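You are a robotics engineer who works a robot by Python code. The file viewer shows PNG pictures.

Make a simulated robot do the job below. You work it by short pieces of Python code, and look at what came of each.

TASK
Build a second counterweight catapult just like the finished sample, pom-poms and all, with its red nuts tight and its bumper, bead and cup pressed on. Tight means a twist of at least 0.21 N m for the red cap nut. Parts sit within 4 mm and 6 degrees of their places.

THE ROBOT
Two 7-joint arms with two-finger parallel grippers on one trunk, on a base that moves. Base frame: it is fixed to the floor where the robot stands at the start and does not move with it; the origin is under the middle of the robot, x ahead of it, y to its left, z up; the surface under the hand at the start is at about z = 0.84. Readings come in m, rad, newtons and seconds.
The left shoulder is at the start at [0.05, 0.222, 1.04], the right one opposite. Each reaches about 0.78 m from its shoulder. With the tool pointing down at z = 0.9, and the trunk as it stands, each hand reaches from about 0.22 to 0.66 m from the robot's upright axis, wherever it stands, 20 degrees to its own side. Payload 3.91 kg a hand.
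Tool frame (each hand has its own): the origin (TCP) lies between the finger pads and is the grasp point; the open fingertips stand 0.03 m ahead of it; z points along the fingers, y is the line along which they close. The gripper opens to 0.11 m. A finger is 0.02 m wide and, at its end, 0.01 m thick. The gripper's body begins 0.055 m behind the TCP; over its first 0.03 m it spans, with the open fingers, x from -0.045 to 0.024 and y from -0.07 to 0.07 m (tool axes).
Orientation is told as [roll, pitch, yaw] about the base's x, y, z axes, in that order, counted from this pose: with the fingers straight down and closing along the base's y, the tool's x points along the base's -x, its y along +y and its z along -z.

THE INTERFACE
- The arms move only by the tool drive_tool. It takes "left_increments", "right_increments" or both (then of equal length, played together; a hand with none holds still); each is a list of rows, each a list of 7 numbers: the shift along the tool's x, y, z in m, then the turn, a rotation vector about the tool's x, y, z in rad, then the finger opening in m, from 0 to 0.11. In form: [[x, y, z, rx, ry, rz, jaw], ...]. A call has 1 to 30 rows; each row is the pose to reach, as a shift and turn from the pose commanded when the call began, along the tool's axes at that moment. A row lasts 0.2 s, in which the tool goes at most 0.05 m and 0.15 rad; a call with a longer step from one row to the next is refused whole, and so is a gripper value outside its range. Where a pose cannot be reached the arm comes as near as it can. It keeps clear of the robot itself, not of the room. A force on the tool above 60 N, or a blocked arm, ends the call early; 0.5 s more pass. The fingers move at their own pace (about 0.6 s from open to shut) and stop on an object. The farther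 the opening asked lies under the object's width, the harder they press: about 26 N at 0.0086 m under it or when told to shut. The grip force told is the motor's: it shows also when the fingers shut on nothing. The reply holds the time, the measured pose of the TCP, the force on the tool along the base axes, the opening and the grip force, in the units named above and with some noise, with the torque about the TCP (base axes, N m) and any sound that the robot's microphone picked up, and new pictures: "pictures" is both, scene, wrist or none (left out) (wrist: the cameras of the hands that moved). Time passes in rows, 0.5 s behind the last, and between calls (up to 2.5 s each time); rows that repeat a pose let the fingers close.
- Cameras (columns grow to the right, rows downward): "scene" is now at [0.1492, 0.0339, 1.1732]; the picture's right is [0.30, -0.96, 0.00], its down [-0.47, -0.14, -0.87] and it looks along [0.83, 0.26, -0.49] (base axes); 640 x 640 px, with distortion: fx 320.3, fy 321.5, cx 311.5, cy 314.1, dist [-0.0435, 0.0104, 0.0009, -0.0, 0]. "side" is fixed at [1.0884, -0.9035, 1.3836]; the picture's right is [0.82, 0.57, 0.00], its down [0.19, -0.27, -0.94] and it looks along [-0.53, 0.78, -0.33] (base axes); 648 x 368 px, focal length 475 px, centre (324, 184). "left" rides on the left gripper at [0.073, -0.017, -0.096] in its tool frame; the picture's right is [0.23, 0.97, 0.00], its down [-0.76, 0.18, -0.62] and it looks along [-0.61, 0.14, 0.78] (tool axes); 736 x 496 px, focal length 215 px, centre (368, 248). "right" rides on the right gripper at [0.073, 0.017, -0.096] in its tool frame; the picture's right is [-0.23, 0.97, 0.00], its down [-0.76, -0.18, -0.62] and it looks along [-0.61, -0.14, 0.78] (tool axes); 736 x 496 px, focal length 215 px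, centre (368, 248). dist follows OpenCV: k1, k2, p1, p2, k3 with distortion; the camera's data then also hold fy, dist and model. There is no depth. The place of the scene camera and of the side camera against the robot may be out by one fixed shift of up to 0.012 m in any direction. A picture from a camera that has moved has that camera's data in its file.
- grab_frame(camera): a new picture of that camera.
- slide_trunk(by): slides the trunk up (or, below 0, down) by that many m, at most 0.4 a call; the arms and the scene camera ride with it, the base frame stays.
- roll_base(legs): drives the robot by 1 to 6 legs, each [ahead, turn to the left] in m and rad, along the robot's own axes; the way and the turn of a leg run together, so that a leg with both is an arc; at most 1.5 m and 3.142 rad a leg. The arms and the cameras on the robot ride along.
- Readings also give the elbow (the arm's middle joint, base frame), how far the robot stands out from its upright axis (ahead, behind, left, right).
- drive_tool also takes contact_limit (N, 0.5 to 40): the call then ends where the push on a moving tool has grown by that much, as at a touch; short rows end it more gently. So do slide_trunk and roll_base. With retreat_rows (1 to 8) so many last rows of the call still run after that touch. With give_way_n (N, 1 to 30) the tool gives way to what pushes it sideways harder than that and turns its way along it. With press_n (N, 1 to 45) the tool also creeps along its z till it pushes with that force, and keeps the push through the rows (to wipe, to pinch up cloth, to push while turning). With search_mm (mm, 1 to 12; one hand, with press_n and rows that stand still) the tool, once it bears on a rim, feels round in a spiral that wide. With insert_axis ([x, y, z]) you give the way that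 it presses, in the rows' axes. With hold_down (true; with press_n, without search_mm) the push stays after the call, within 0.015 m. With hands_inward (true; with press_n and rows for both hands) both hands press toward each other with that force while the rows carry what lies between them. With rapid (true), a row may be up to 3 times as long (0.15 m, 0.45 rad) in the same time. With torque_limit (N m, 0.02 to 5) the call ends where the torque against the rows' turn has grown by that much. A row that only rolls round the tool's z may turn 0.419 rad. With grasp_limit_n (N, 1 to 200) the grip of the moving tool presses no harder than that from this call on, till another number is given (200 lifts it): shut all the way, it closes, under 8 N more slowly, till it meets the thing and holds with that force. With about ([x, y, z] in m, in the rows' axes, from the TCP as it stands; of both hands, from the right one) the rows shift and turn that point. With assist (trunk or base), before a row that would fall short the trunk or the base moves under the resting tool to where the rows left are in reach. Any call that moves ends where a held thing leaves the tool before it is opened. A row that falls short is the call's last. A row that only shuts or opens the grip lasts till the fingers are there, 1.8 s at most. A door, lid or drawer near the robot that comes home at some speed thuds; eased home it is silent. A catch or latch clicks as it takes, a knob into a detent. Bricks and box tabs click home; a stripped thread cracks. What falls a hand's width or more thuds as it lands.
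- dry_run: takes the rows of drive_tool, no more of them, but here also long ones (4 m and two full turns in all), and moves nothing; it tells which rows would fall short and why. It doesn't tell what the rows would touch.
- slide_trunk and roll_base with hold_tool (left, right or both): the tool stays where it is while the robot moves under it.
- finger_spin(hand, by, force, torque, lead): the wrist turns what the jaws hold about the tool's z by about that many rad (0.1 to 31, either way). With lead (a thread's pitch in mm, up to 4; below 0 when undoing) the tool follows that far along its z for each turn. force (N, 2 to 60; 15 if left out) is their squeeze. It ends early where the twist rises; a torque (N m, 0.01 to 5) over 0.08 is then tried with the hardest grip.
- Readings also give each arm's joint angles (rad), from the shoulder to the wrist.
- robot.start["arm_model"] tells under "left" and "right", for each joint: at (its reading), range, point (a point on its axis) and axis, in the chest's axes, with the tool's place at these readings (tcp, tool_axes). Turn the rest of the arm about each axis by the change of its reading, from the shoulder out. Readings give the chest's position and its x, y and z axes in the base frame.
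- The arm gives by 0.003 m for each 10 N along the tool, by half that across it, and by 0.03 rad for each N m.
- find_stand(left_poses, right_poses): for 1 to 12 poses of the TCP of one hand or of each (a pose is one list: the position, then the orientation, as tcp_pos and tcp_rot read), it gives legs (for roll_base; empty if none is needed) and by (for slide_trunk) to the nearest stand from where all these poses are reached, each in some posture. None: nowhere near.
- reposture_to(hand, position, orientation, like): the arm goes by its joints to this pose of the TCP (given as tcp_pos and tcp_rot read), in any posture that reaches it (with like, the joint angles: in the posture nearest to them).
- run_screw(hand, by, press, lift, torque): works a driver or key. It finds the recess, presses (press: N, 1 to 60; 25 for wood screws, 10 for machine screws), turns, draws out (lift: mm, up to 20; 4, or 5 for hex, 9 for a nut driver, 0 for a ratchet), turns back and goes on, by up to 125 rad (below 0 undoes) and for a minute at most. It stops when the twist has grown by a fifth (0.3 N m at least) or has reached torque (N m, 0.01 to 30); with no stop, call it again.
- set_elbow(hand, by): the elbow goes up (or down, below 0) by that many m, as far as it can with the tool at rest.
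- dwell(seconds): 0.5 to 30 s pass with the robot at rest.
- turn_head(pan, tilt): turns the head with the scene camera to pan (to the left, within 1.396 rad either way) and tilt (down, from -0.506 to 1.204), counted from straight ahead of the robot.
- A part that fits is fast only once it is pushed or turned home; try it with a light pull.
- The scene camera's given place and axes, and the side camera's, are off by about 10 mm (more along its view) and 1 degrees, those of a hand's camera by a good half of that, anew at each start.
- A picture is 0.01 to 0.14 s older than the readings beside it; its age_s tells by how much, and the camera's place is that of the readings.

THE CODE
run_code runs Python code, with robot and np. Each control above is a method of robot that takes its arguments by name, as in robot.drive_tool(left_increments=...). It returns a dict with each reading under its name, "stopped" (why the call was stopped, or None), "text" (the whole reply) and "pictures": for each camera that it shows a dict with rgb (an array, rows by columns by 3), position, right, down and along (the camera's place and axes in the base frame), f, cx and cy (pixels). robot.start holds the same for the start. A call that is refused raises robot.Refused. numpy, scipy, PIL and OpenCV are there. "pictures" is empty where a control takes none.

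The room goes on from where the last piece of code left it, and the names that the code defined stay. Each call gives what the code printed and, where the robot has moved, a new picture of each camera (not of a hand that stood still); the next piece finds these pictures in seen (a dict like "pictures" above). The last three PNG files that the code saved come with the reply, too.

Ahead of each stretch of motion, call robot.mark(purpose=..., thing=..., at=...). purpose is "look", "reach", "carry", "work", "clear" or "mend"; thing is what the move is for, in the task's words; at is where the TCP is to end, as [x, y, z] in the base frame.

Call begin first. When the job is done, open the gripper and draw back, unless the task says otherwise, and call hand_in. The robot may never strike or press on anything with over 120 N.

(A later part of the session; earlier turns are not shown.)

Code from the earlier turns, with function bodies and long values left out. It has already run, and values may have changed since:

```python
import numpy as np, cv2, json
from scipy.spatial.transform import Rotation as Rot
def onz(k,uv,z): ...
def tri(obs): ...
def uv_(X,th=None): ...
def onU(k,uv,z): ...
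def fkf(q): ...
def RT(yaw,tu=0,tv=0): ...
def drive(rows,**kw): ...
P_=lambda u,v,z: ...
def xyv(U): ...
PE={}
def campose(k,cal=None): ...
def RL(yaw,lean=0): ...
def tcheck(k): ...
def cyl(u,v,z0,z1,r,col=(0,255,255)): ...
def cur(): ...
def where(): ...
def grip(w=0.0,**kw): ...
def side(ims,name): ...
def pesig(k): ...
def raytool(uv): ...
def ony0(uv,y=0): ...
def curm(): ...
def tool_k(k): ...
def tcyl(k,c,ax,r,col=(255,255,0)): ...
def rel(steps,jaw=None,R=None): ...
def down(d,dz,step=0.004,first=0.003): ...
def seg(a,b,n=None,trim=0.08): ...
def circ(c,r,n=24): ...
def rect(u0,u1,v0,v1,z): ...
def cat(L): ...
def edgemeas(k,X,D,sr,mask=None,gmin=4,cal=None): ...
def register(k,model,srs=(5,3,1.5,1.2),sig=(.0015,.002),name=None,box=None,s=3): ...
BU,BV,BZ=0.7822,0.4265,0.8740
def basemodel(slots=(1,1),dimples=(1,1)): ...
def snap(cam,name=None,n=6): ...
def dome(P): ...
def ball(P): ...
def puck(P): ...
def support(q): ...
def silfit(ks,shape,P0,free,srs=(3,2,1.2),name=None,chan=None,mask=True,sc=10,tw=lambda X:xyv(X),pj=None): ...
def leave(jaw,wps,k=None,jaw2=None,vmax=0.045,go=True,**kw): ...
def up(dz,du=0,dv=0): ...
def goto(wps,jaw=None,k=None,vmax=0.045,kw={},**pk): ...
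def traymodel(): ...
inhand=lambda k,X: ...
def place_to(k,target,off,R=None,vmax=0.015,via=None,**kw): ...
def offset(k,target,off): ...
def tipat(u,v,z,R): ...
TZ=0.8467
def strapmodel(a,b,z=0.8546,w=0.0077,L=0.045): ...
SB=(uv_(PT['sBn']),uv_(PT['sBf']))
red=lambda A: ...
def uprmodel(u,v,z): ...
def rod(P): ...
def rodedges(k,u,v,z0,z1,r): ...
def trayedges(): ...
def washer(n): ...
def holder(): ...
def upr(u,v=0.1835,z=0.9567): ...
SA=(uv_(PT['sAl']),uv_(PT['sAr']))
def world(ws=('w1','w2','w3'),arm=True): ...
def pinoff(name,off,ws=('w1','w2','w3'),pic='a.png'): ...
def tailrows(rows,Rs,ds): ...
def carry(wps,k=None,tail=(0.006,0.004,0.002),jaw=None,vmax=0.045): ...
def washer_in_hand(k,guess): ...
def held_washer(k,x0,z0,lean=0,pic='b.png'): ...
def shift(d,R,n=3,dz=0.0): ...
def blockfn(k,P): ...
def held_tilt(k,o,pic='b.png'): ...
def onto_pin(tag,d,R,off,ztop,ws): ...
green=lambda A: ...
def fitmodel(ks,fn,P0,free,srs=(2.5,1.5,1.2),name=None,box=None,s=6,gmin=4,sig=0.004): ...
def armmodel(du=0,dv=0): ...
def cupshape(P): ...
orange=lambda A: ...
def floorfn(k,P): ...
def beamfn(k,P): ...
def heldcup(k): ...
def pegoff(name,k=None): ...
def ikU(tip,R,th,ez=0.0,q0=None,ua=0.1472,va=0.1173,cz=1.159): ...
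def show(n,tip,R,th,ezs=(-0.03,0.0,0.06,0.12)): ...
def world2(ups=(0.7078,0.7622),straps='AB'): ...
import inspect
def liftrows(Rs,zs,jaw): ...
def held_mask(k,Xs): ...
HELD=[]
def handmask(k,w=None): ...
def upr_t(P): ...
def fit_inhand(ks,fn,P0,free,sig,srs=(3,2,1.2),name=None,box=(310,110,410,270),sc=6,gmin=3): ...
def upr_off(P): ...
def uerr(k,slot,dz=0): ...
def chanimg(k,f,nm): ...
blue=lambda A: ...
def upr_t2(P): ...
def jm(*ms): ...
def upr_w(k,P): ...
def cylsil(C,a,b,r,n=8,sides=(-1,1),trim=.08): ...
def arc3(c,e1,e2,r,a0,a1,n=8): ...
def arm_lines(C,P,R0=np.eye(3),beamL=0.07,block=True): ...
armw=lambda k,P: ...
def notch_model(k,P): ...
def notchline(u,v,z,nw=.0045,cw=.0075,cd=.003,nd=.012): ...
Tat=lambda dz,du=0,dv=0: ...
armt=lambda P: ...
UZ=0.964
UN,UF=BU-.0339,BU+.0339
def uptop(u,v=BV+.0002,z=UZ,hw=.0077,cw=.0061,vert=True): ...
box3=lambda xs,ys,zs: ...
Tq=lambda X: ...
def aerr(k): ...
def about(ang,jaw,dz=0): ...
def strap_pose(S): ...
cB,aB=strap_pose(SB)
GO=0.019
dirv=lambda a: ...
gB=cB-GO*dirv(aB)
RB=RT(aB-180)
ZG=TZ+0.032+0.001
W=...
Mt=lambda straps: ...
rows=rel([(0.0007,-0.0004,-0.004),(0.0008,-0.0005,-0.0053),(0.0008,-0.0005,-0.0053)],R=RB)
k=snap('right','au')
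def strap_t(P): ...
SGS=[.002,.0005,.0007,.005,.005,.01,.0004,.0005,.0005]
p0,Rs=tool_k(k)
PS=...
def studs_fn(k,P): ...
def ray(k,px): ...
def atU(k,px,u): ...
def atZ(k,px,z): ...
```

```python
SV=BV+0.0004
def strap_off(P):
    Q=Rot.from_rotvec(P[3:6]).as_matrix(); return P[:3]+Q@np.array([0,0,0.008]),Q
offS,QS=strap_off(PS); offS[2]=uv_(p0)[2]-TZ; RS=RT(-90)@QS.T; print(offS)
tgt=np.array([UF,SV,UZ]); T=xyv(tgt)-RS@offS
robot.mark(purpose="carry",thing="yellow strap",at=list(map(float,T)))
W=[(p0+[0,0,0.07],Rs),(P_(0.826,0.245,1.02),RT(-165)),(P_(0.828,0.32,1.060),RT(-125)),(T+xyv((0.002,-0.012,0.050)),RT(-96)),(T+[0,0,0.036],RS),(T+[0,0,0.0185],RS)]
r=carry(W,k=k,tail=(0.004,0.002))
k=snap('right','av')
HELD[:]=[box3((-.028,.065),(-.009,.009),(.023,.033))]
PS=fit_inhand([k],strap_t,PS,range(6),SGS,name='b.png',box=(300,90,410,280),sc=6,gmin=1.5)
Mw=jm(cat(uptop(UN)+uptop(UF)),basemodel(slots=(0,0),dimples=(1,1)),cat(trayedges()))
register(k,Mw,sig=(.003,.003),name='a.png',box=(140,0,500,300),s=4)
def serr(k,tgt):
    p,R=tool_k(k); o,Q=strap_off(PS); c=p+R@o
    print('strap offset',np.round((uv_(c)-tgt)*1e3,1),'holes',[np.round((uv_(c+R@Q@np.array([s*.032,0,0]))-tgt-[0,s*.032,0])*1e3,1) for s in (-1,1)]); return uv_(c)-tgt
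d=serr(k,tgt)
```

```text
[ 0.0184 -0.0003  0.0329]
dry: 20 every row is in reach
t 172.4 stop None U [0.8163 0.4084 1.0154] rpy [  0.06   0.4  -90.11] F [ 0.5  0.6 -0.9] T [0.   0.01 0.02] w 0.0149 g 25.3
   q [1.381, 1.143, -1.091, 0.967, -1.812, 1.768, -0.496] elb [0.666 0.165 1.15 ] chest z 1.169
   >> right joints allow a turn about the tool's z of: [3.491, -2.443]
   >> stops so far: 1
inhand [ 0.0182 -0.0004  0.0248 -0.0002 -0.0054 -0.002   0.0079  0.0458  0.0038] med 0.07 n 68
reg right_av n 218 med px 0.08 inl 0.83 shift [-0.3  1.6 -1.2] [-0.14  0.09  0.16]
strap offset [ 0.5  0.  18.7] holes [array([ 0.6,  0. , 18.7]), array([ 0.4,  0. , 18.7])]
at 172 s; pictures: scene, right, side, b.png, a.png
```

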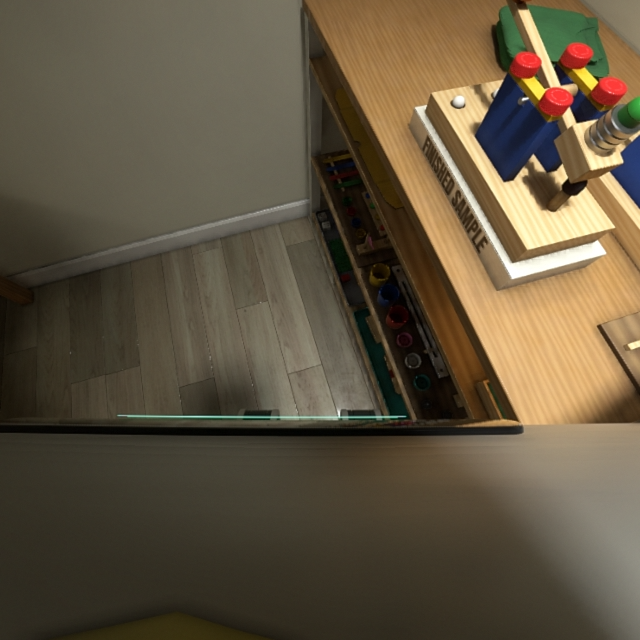

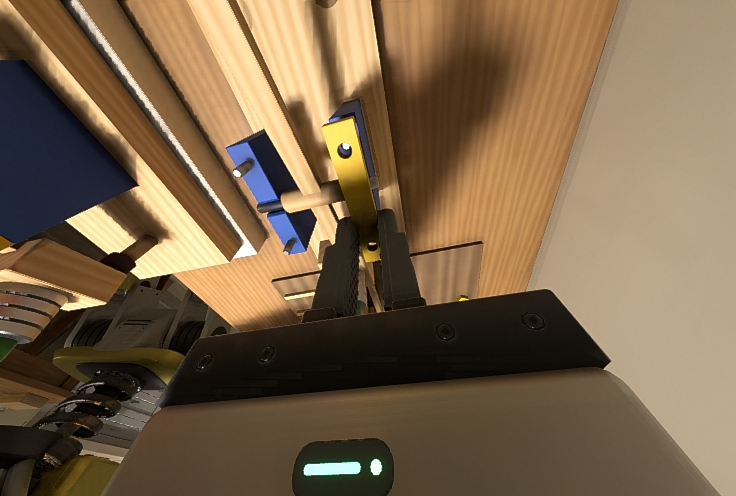

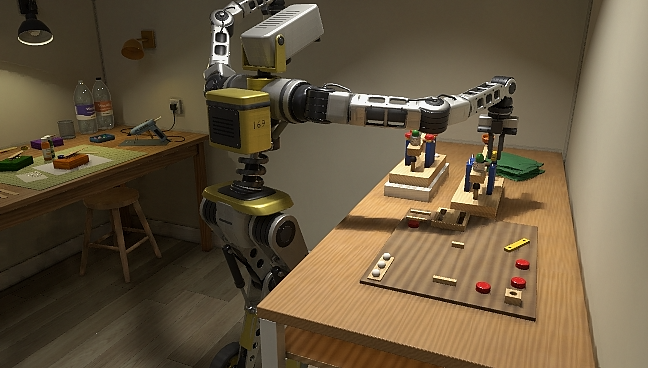

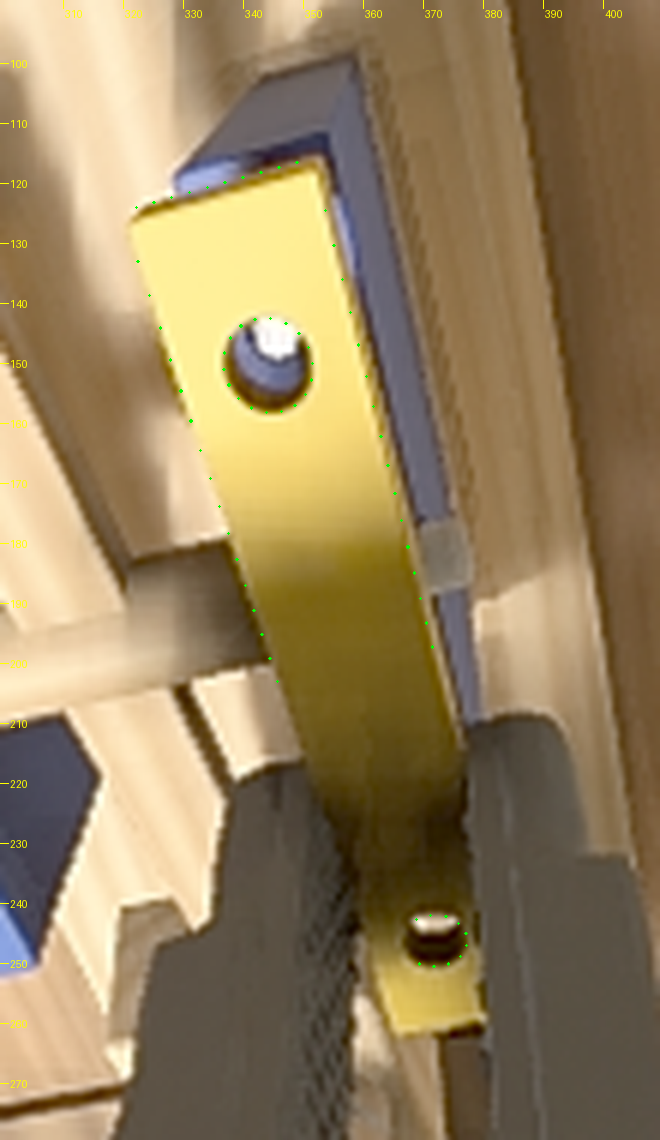

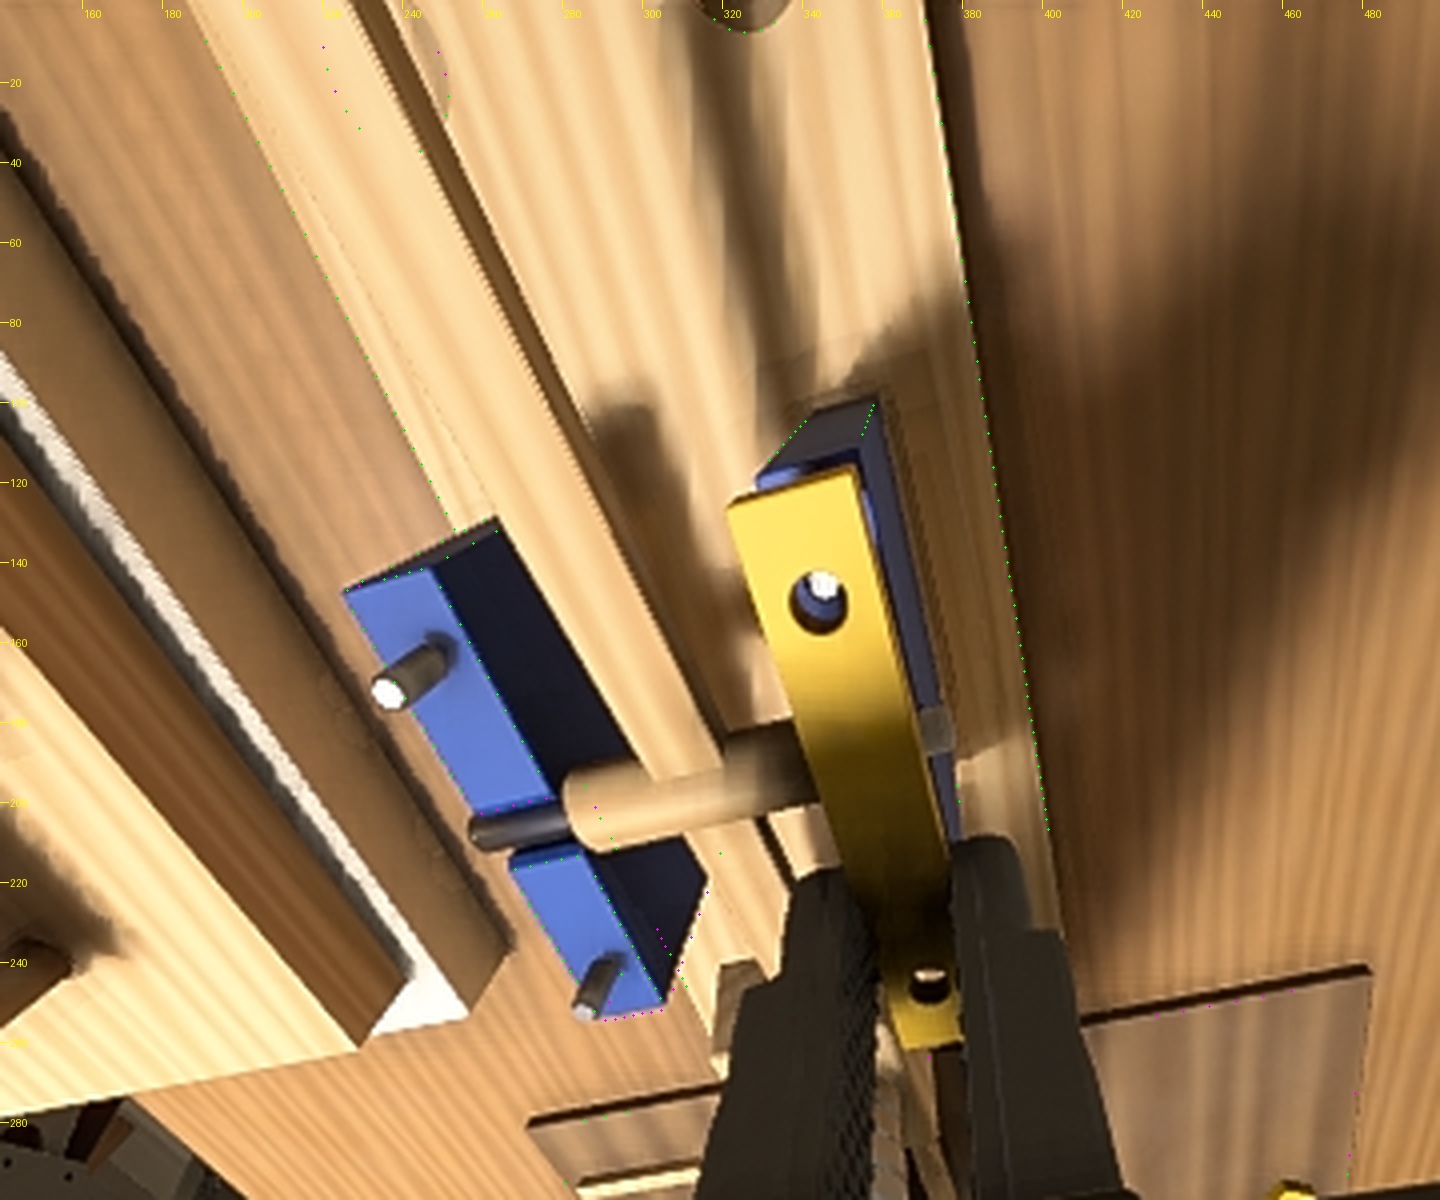

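```python
r=drive(rel(down((-0.0004,0.0),0.0225,step=0.0042,first=0.002),R=RS),contact_limit=4)
k=snap('right','aw')
PS=fit_inhand([k],strap_t,PS,range(6),SGS,name='b.png',box=(300,90,410,280),sc=6,gmin=1.5)
register(k,Mw,sig=(.003,.003),name='a.png',box=(140,0,500,300),s=4)
d=serr(k,tgt)
```

```text
t 174.5 stop stopped in row 6 (right hand): the force on the tool changed by as much as was asked; the commanded pose now lies on the row's line, as far along as the tool got U [0.8159 0.4067 0.9954] rpy [  0.06   0.4  -90.11] F [ 0.2 -0.6  0.9] T [-0.01 -0.02  0.02] w 0.0149 g 25.5
   q [1.332, 1.152, -1.093, 0.983, -1.794, 1.723, -0.485] elb [0.665 0.165 1.147] chest z 1.169
   >> right joints allow a turn about the tool's z of: [3.491, -2.443]
   >> stops so far: 1
   >> stopped in row 6 (right hand): the force on the tool changed by as much as was asked; the commanded pose now lies on the row's line, as far along as the tool got
inhand [ 0.0183 -0.0004  0.0244 -0.0009 -0.0065  0.0007  0.0079  0.0458  0.0038] med 0.15 n 69
reg right_aw n 194 med px 0.19 inl 0.83 shift [ 0.6  0.7 -1.5] [-0.18  0.06  0.17]
strap offset [-0.5 -0.  -0.3] holes [array([-0.5, -0. , -0.3]), array([-0.5, -0. , -0.4])]
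at 174 s; pictures: scene, right, side, b.png, a.png
```

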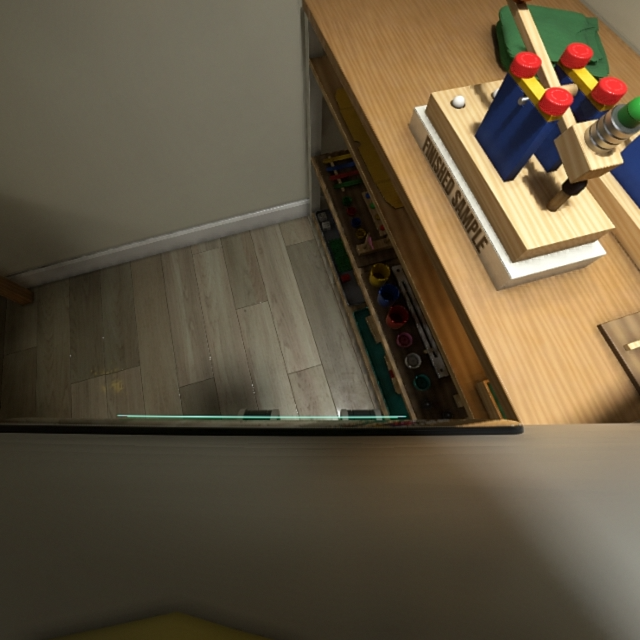

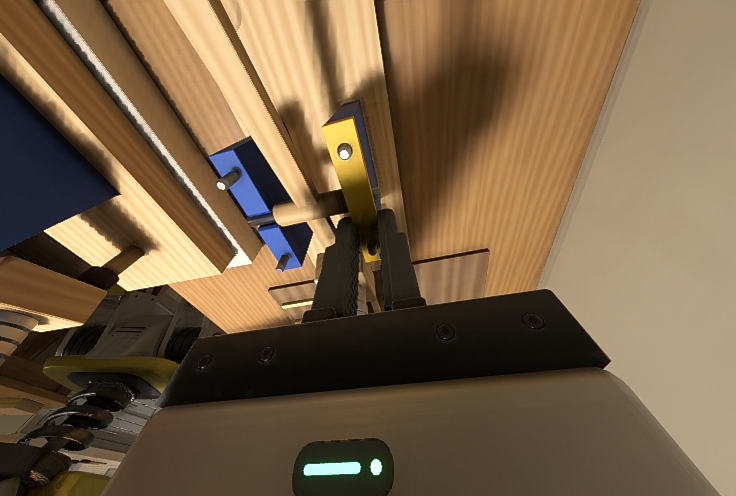

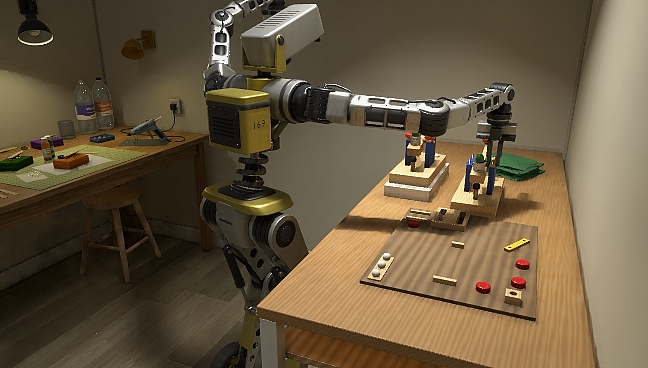

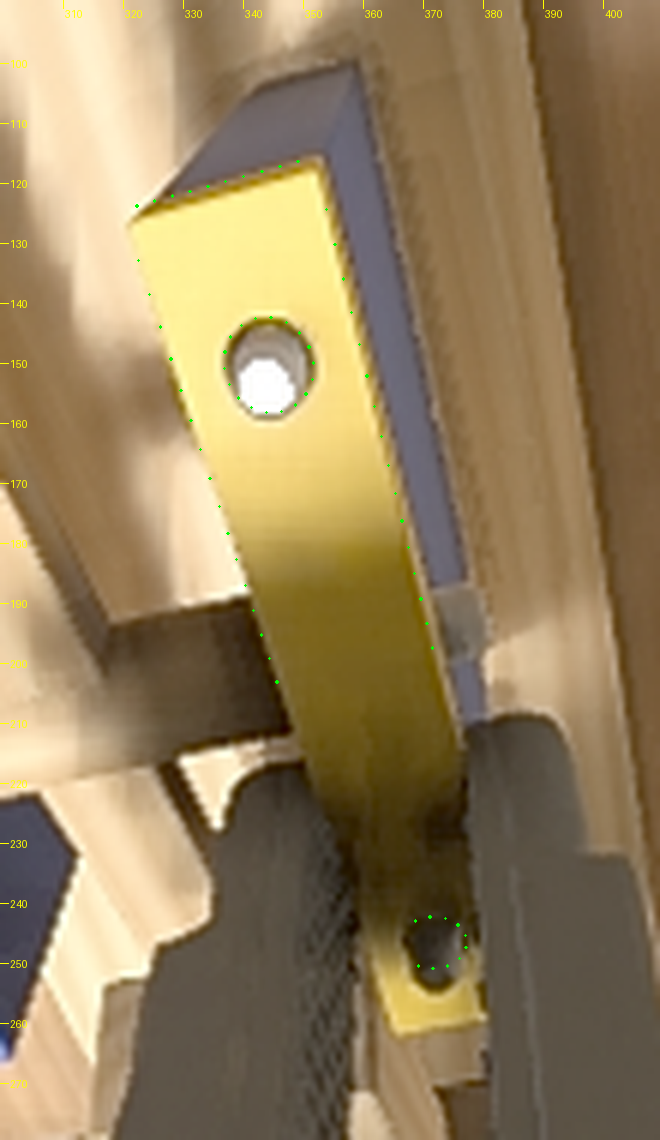

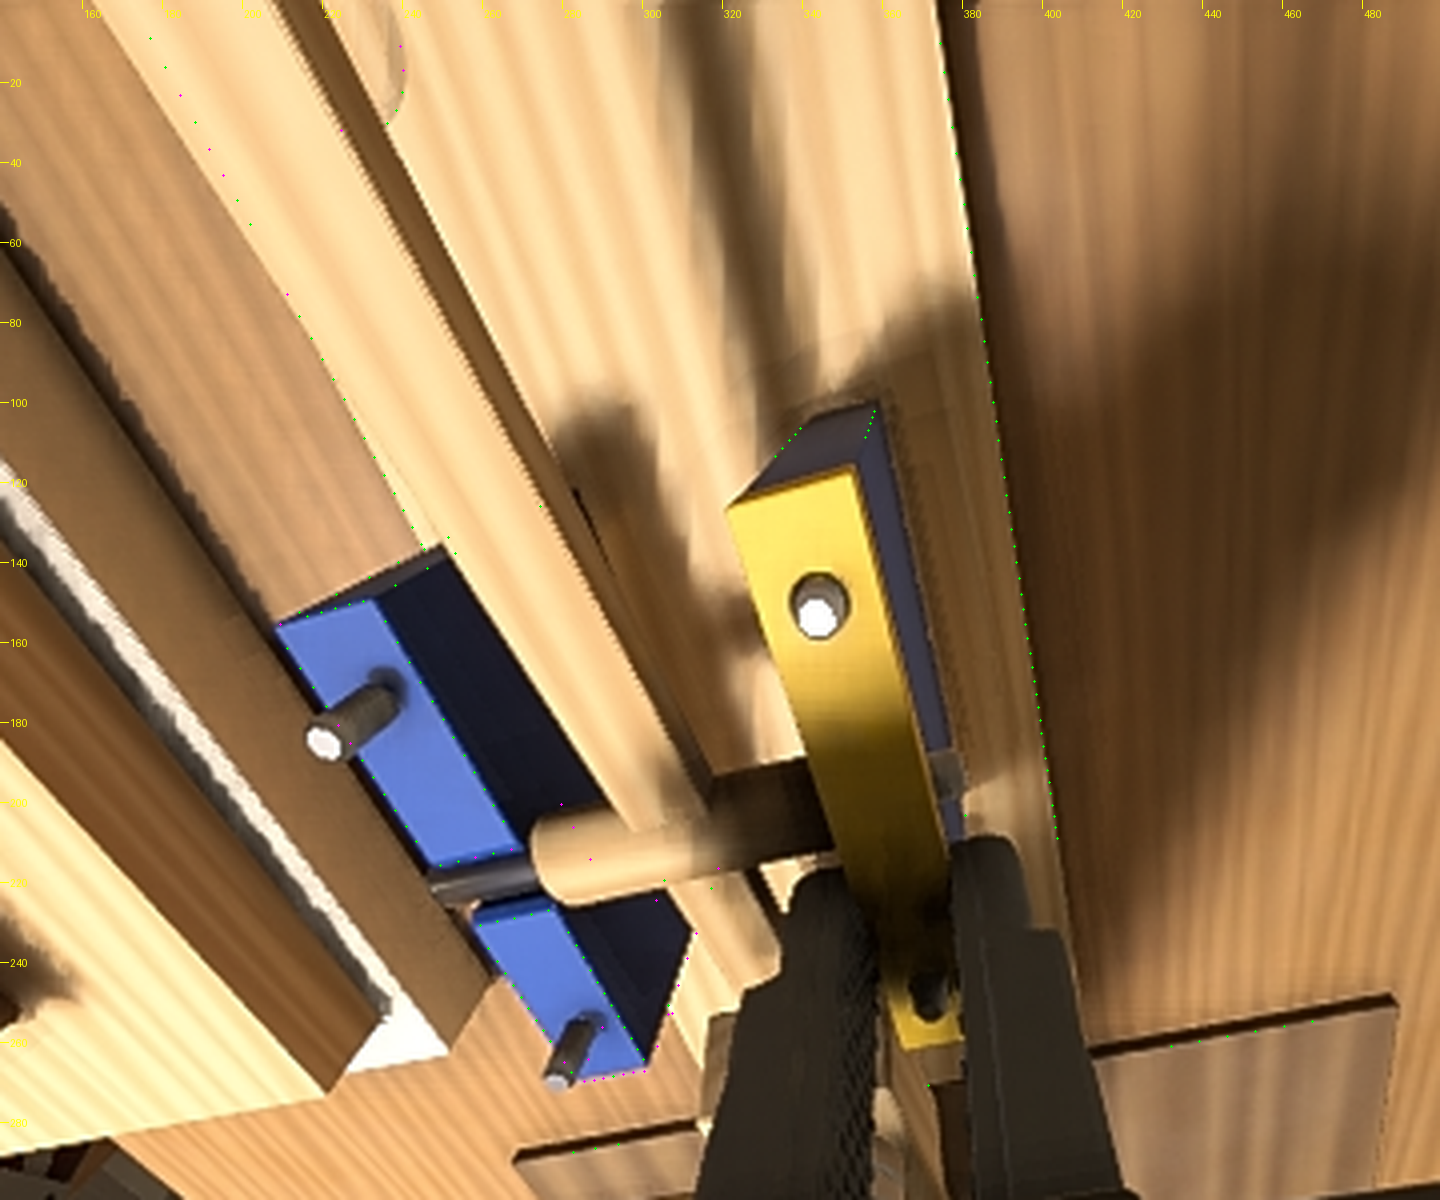

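```python
HELD[:]=[]
cA,aA=strap_pose(SA[::-1]); gA=cA-GO*dirv(aA); RAa=RT(aA-180); print(cA,aA)
p0,Rs=tool_k(k)
robot.mark(purpose="clear",thing="yellow strap",at=list(map(float,p0)))
r=grip(0.025)
robot.mark(purpose="reach",thing="second yellow strap",at=list(map(float,P_(*gA,ZG))))
W=[(p0+[0,0,0.035],Rs),(P_(0.840,0.36,1.055),RT(-93)),(P_(0.89,0.14,0.985),RT(-113)),(P_(*gA,0.925),RAa),(P_(*gA,ZG+0.005),RAa)]
r=goto(W,0.032,k=k,jfrac=(0.35,0.7))
k=snap('right','ax')
register(k,Mt([SA]),sig=(.002,.003),name='a.png',box=(100,0,700,330),s=2.4)
d=offset(k,(*gA,ZG),np.zeros(3))
```

```text
[0.9155 0.0917] 60.503521731305696
t 175.1 stop None U [0.8158 0.407  0.9953] rpy [  0.    -0.17 -90.11] F [ 0.1 -0.4  0.2] T [ 0.    0.02 -0.01] w 0.0247 g 0.1
   q [1.337, 1.143, -1.096, 0.97, -1.799, 1.731, -0.49] elb [0.664 0.167 1.146] chest z 1.169
   >> right joints allow a turn about the tool's z of: [3.491, -2.443]
   >> stops so far: 1
dry: 13 every row is in reach
t 178.2 stop None U [0.907  0.076  0.8832] rpy [  -0.06    0.23 -119.62] F [-0.4 -0.8 -0.6] T [-0.04 -0.01  0.02] w 0.0318 g 0.1
   q [1.176, 1.742, -1.765, 0.916, -1.134, 1.161, -0.686] elb [ 0.654 -0.004  1.177] chest z 1.1697
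   >> right joints allow a turn about the tool's z of: [3.665, -2.269]
   >> stops so far: 1
reg right_ax n 120 med px 0.15 inl 0.69 shift [ 0.5 -0.6 -0.1] [-0.04  0.3  -0.14]
offset mm [-0.  -0.4  5.1] rpy [  -0.29   -0.06 -119.76]
at 178 s; pictures: scene, right, side, a.png
```

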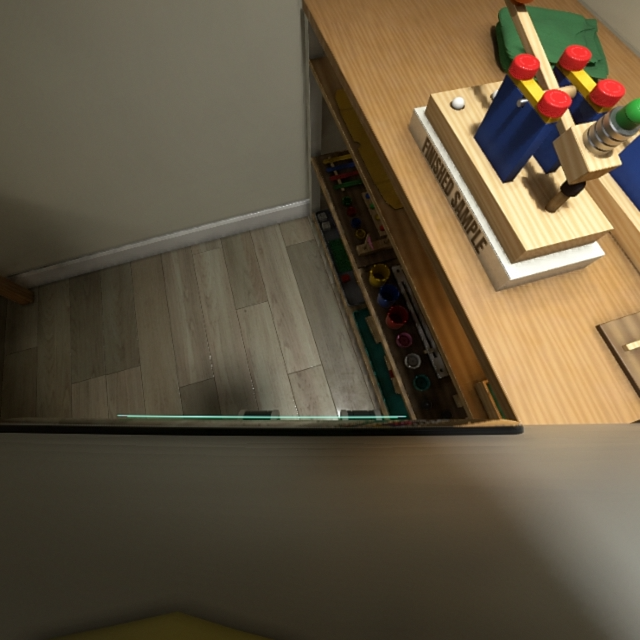

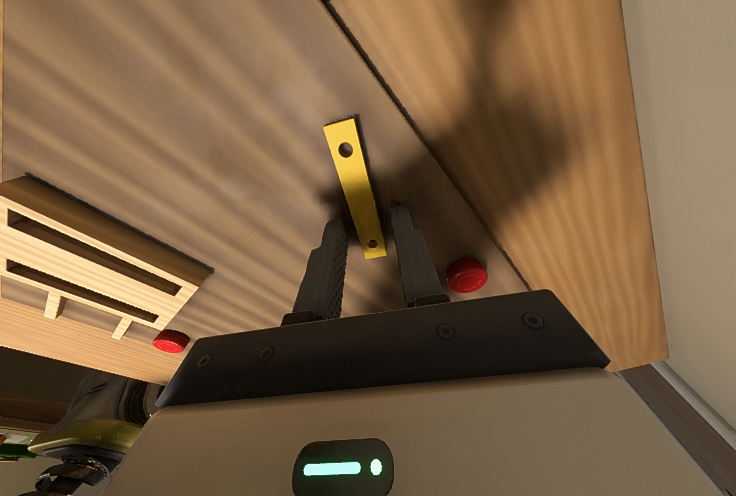

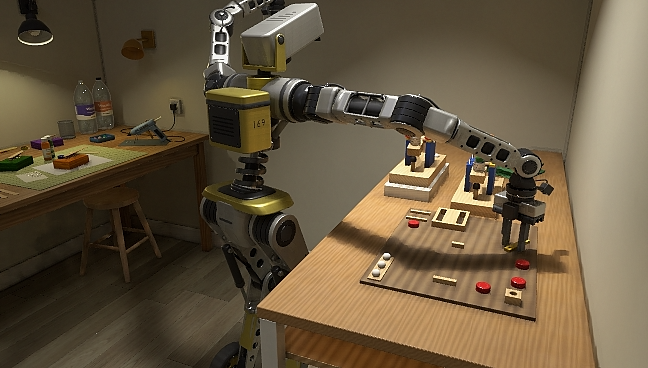

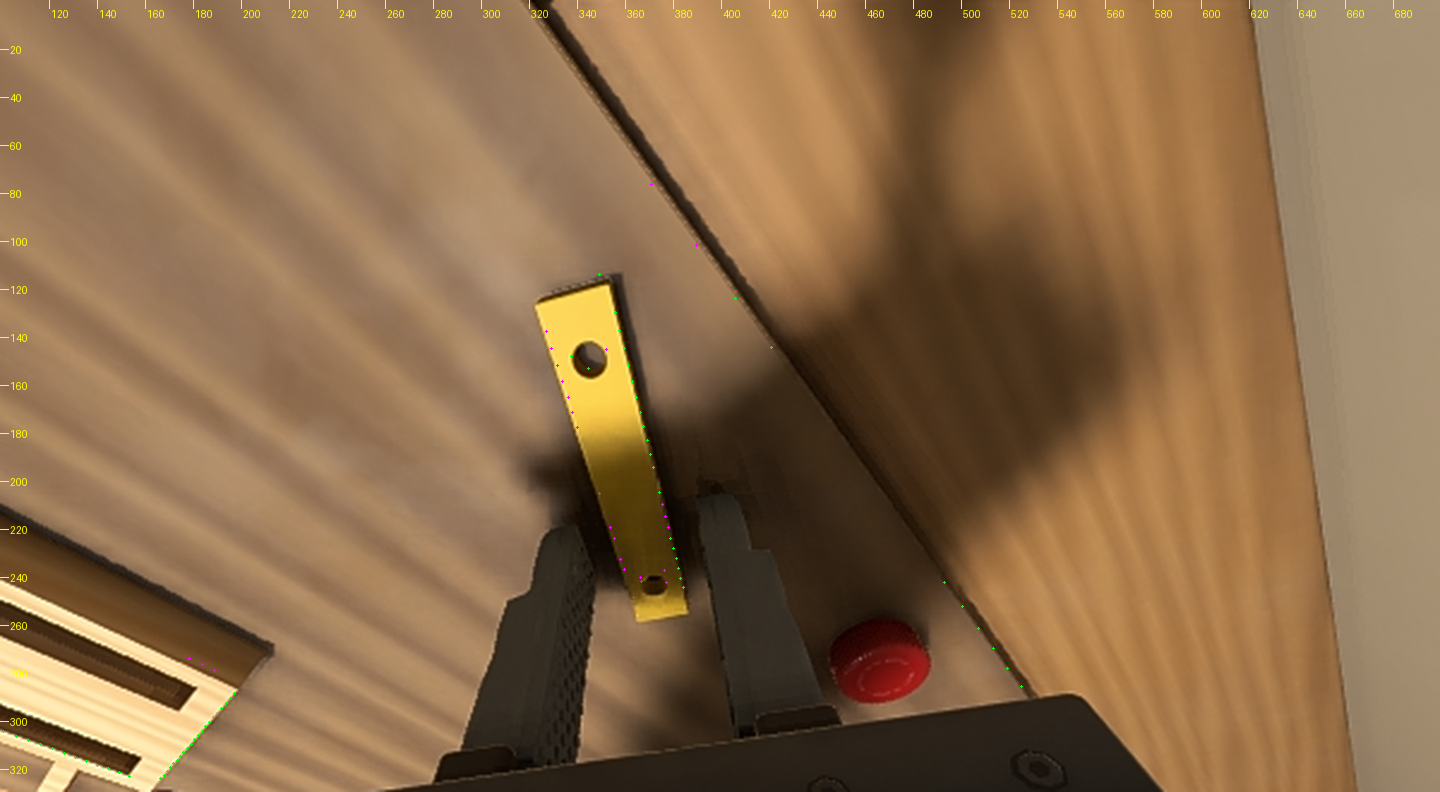

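```python
PE.pop(k,None); register(k,Mt([]),sig=(.002,.002))
d=offset(k,(*gA,ZG),np.zeros(3)); p0,Rs=tool_k(k)
P=fit_inhand([k],strap_t,[0.016,0,uv_(p0)[2]-.8546,0,0,0,.0079,.0458,.0038],range(6),[.004,.002,.001,.005,.005,.02,1,1,1],srs=(4,2,1.2),name='a.png',box=(300,90,410,280),sc=5,gmin=1.5)
print(uv_(p0+Rs@P[:3]))
```

```text
reg right_ax n 84 med px 0.13 inl 0.88 shift [-1.4 -0.1  0.4] [-0.12  0.08 -0.01]
offset mm [-1.4 -0.1  5.5] rpy [  -0.05   -0.02 -119.63]
inhand [ 0.0168 -0.0005  0.0293  0.0021  0.0044  0.0004  0.0079  0.0458  0.0038] med 0.12 n 69
[0.9126 0.0899 0.8558]
at 178 s; pictures: a.png
```

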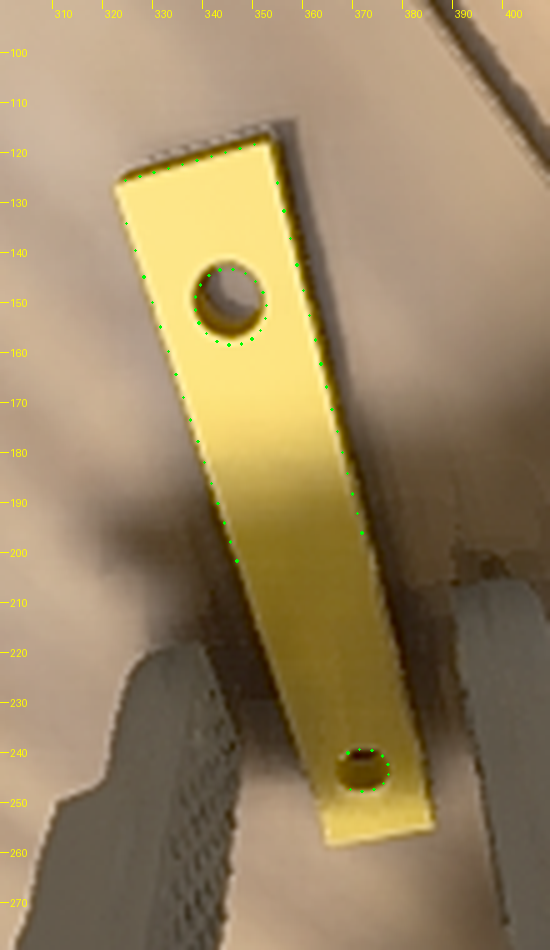

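```python
rows=[[-0.0012,-0.0003,0.0038,0,0,0,0.032],[-0.0015,-0.0004,0.0050,0,0,0,0.032],[-0.0015,-0.0004,0.0050,0,0,0,0.0]]
r=drive(rows)
k=snap('right','ay'); register(k,Mt([]),sig=(.002,.002))
d=offset(k,(*gA,ZG),np.zeros(3)); p0,Rs=tool_k(k)
PS=fit_inhand([k],strap_t,[0.0188,0,uv_(p0)[2]-.8546,0,0,0,.0079,.0458,.0038],range(6),[.004,.002,.001,.005,.005,.02,1,1,1],srs=(4,2,1.2),gmin=1.5)
assert 0.013<r['right_gripper_width']<0.017
offS,QS=strap_off(PS); offS[2]=uv_(p0)[2]-TZ; RS=RT(-90); print(offS)
tgt=np.array([UN,SV,UZ]); T=xyv(tgt)-RS@offS
robot.mark(purpose="carry",thing="second yellow strap",at=list(map(float,T)))
W=[(p0+xyv((-0.003,0.005,0.05)),Rs),(P_(0.81,0.22,1.052),RT(-100)),(P_(0.762,0.345,1.070),RS),(T+xyv((0.0,-0.010,0.056)),RS),(T+[0,0,0.038],RS),(T+[0,0,0.0185],RS)]
r=carry(W,k=k,tail=(0.004,0.002))
k=snap('right','az')
HELD[:]=[box3((-.028,.065),(-.009,.009),(.023,.033))]
PS=fit_inhand([k],strap_t,PS,range(6),SGS,name='b.png',box=(300,90,410,280),sc=6,gmin=1.5)
def upside(u,v=BV+.0002,z=UZ,hw=.0077): return [seg((u+s*hw,v+t*.045,z),(u+s*hw,v+t*.045,z-.085),n=10) for s in (-1,1) for t in (-1,1)]
Mw2=jm(cat(uptop(UN)+upside(UF)),basemodel(slots=(0,0),dimples=(1,1)),cat(trayedges()))
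register(k,Mw2,sig=(.003,.003),name='a.png',box=(220,0,580,300),s=4)
d=serr(k,tgt)
```

```text
t 179.2 stop None U [0.9051 0.0754 0.8803] rpy [  -0.06    0.34 -119.62] F [ 0.3 -0.2  2.3] T [ 0.13 -0.1   0.03] w 0.0147 g 26.5
   q [1.173, 1.742, -1.78, 0.922, -1.119, 1.145, -0.688] elb [ 0.651 -0.004  1.18 ] chest z 1.1698
   >> right joints allow a turn about the tool's z of: [3.665, -2.269]
   >> stops so far: 1
reg right_ay n 87 med px 0.09 inl 0.95 shift [-1.6  0.4 -1.5] [-0.07 -0.07 -0.03]
offset mm [-3.2 -1.2 -1. ] rpy [   0.04    0.2  -119.62]
inhand [ 0.0197 -0.0002  0.0247  0.0014 -0.0039  0.0003  0.0079  0.0458  0.0038] med 0.08 n 75
[ 0.0196 -0.0002  0.032 ]
dry: 16 every row is in reach
t 182.8 stop None U [0.7499 0.4081 1.0142] rpy [ -0.29  -0.23 -89.82] F [0.4 0.2 0.2] T [-0.02 -0.02  0.01] w 0.0147 g 26.3
   q [1.196, 1.22, -0.932, 1.333, -1.761, 1.819, -0.23] elb [0.666 0.139 1.139] chest z 1.1695
   >> right joints allow a turn about the tool's z of: [3.142, -2.793]
   >> stops so far: 1
inhand [ 0.0196 -0.0001  0.0253  0.002  -0.0041 -0.0021  0.0079  0.0458  0.0038] med 0.07 n 60
reg right_az n 109 med px 0.09 inl 0.94 shift [-0.2  1.6 -1.4] [-0.16  0.02  0.15]
strap offset [ 0.8  1.2 17.1] holes [array([ 1. ,  1.2, 17.5]), array([ 0.6,  1.2, 16.7])]
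at 183 s; pictures: scene, right, side, b.png, a.png
```

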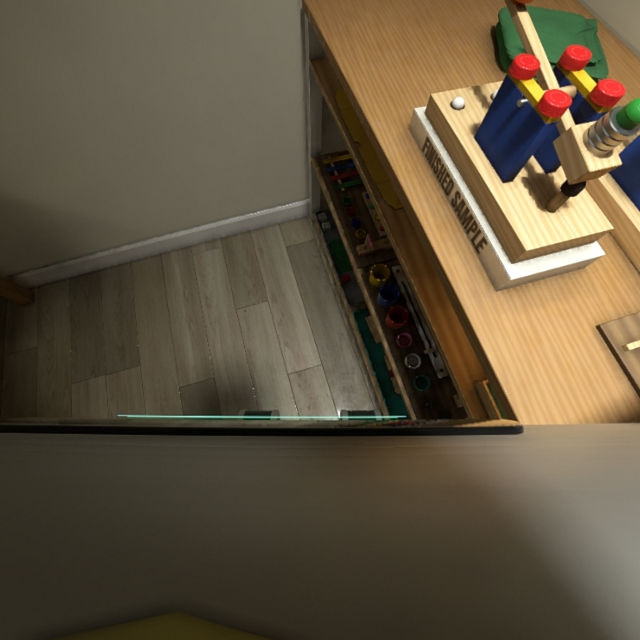

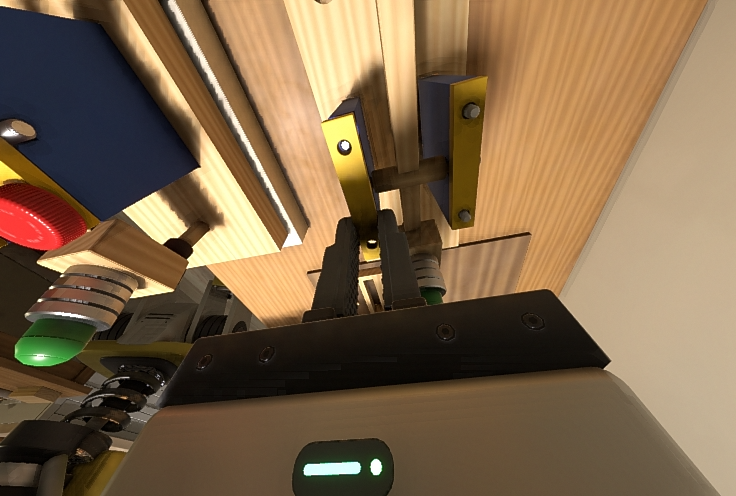

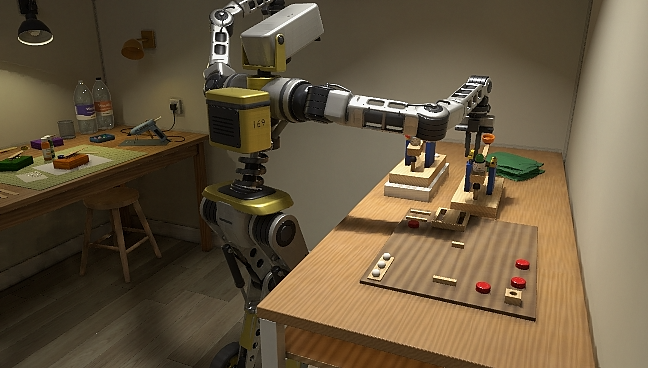

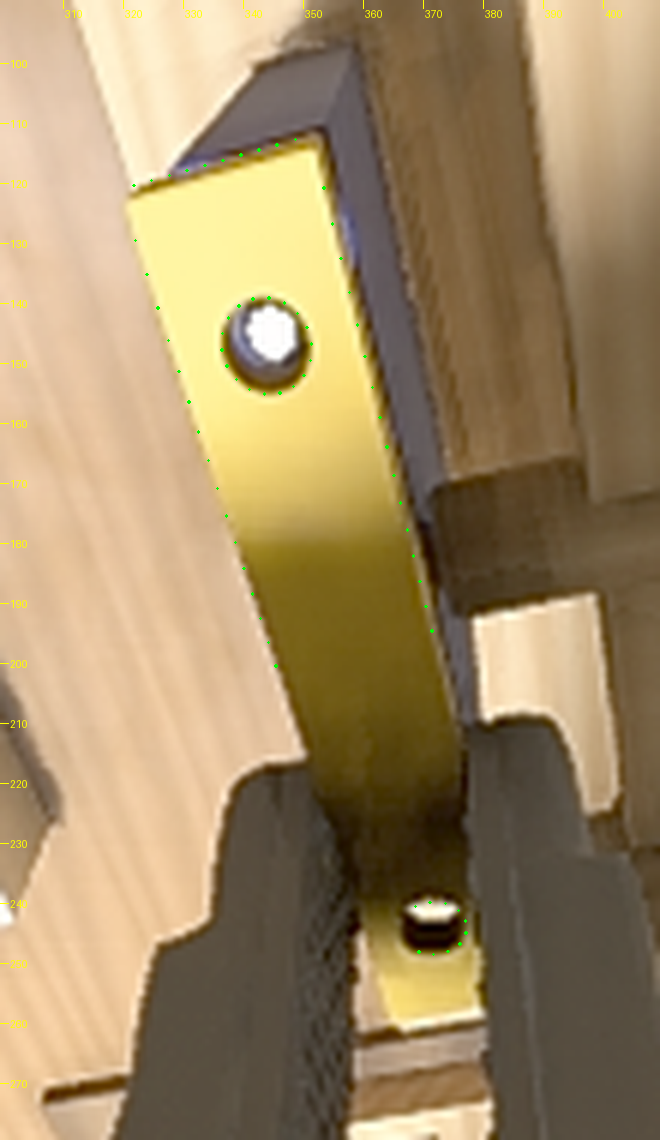

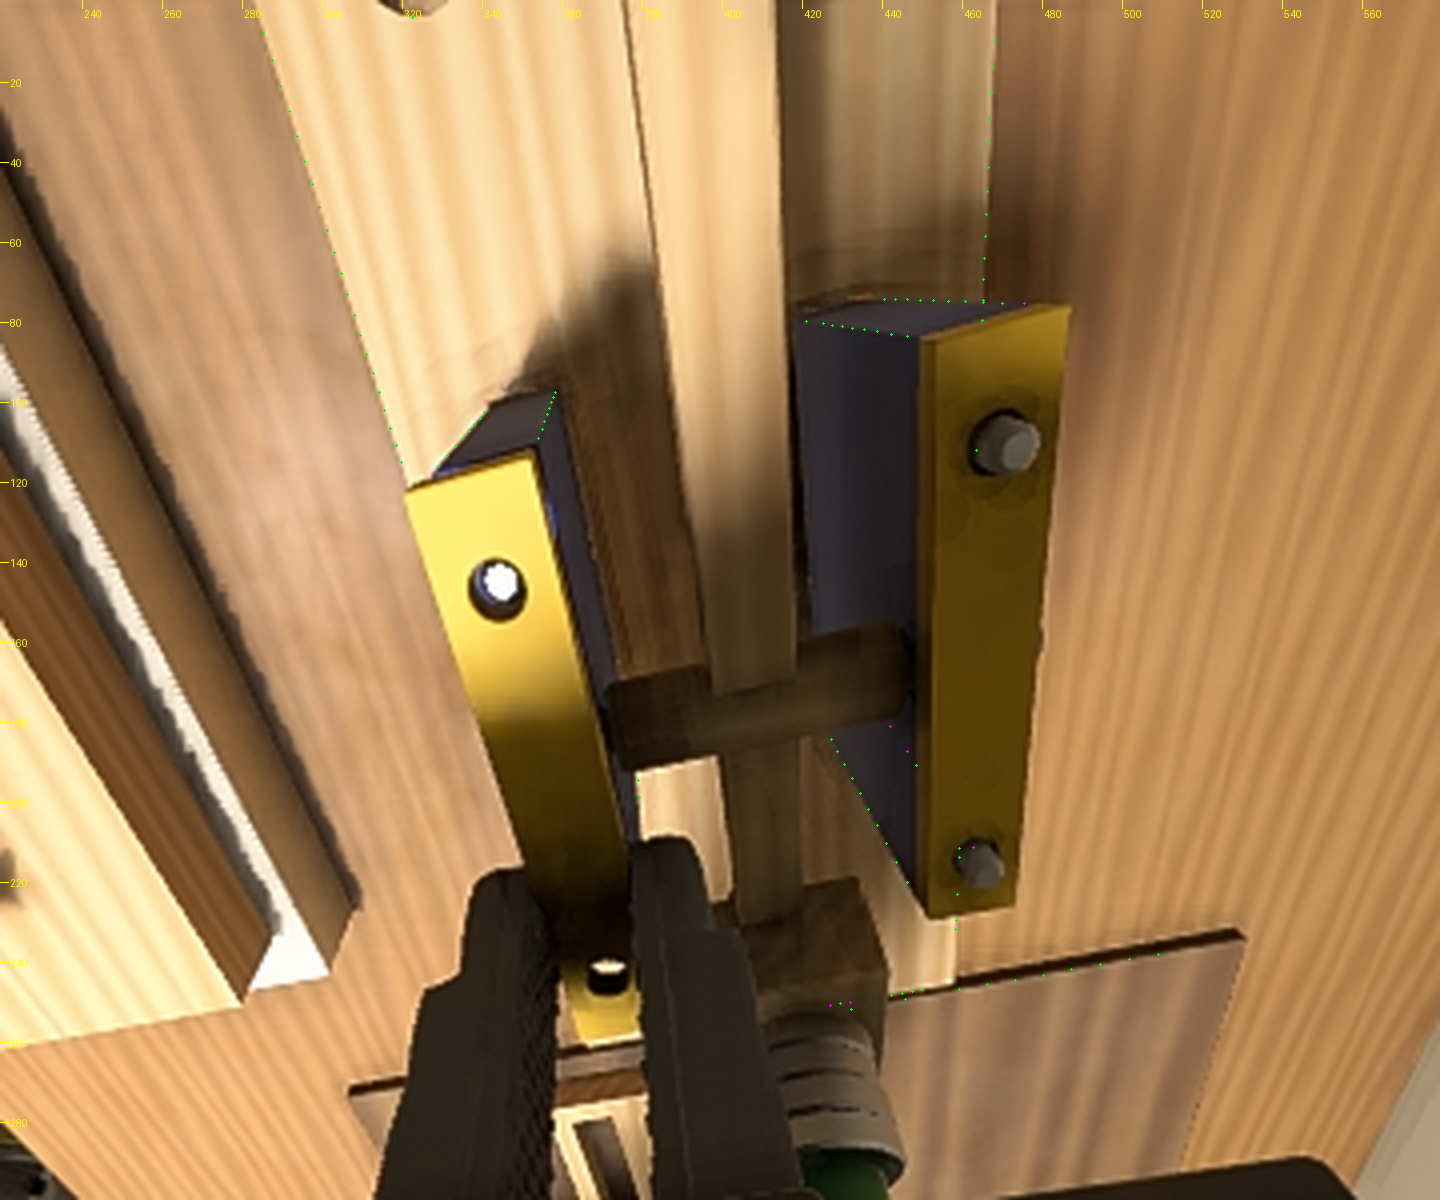

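```python
print(atZ(k,(344.7,144.8),0.979))
r=drive(rel(down((-0.0007,-0.0011),0.021,step=0.0042,first=0.0005),R=RS),contact_limit=4)
k=snap('right','ba')
PS=fit_inhand([k],strap_t,PS,range(6),SGS,name='b.png',box=(300,90,410,280),sc=6,gmin=1.5)
register(k,Mw2,sig=(.003,.003),name='a.png',box=(220,0,580,300),s=4)
d=serr(k,tgt)
```

```text
[0.7482 0.4591 0.979 ]
t 184.8 stop stopped in row 6 (right hand): the force on the tool changed by as much as was asked; the commanded pose now lies on the row's line, as far along as the tool got U [0.7484 0.406  0.9953] rpy [ -0.29   0.11 -89.94] F [-0.3 -0.3  0.4] T [ 0.05 -0.01  0.03] w 0.0147 g 26.4
   q [1.145, 1.237, -0.937, 1.353, -1.749, 1.763, -0.225] elb [0.669 0.134 1.134] chest z 1.1694
   >> right joints allow a turn about the tool's z of: [3.142, -2.793]
   >> stops so far: 1
   >> stopped in row 6 (right hand): the force on the tool changed by as much as was asked; the commanded pose now lies on the row's line, as far along as the tool got
inhand [ 0.0199  0.0002  0.0243  0.0039 -0.0012 -0.01    0.0079  0.0458  0.0038] med 0.26 n 67
reg right_ba n 116 med px 0.15 inl 0.79 shift [1.  0.7 5.7] [-0.01 -0.06  0.07]
strap offset [ 2.  -1.1  7.7] holes [array([ 2.4, -1.1,  7.7]), array([ 1.6, -1.1,  7.7])]
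at 185 s; pictures: scene, right, side, b.png, a.png
```

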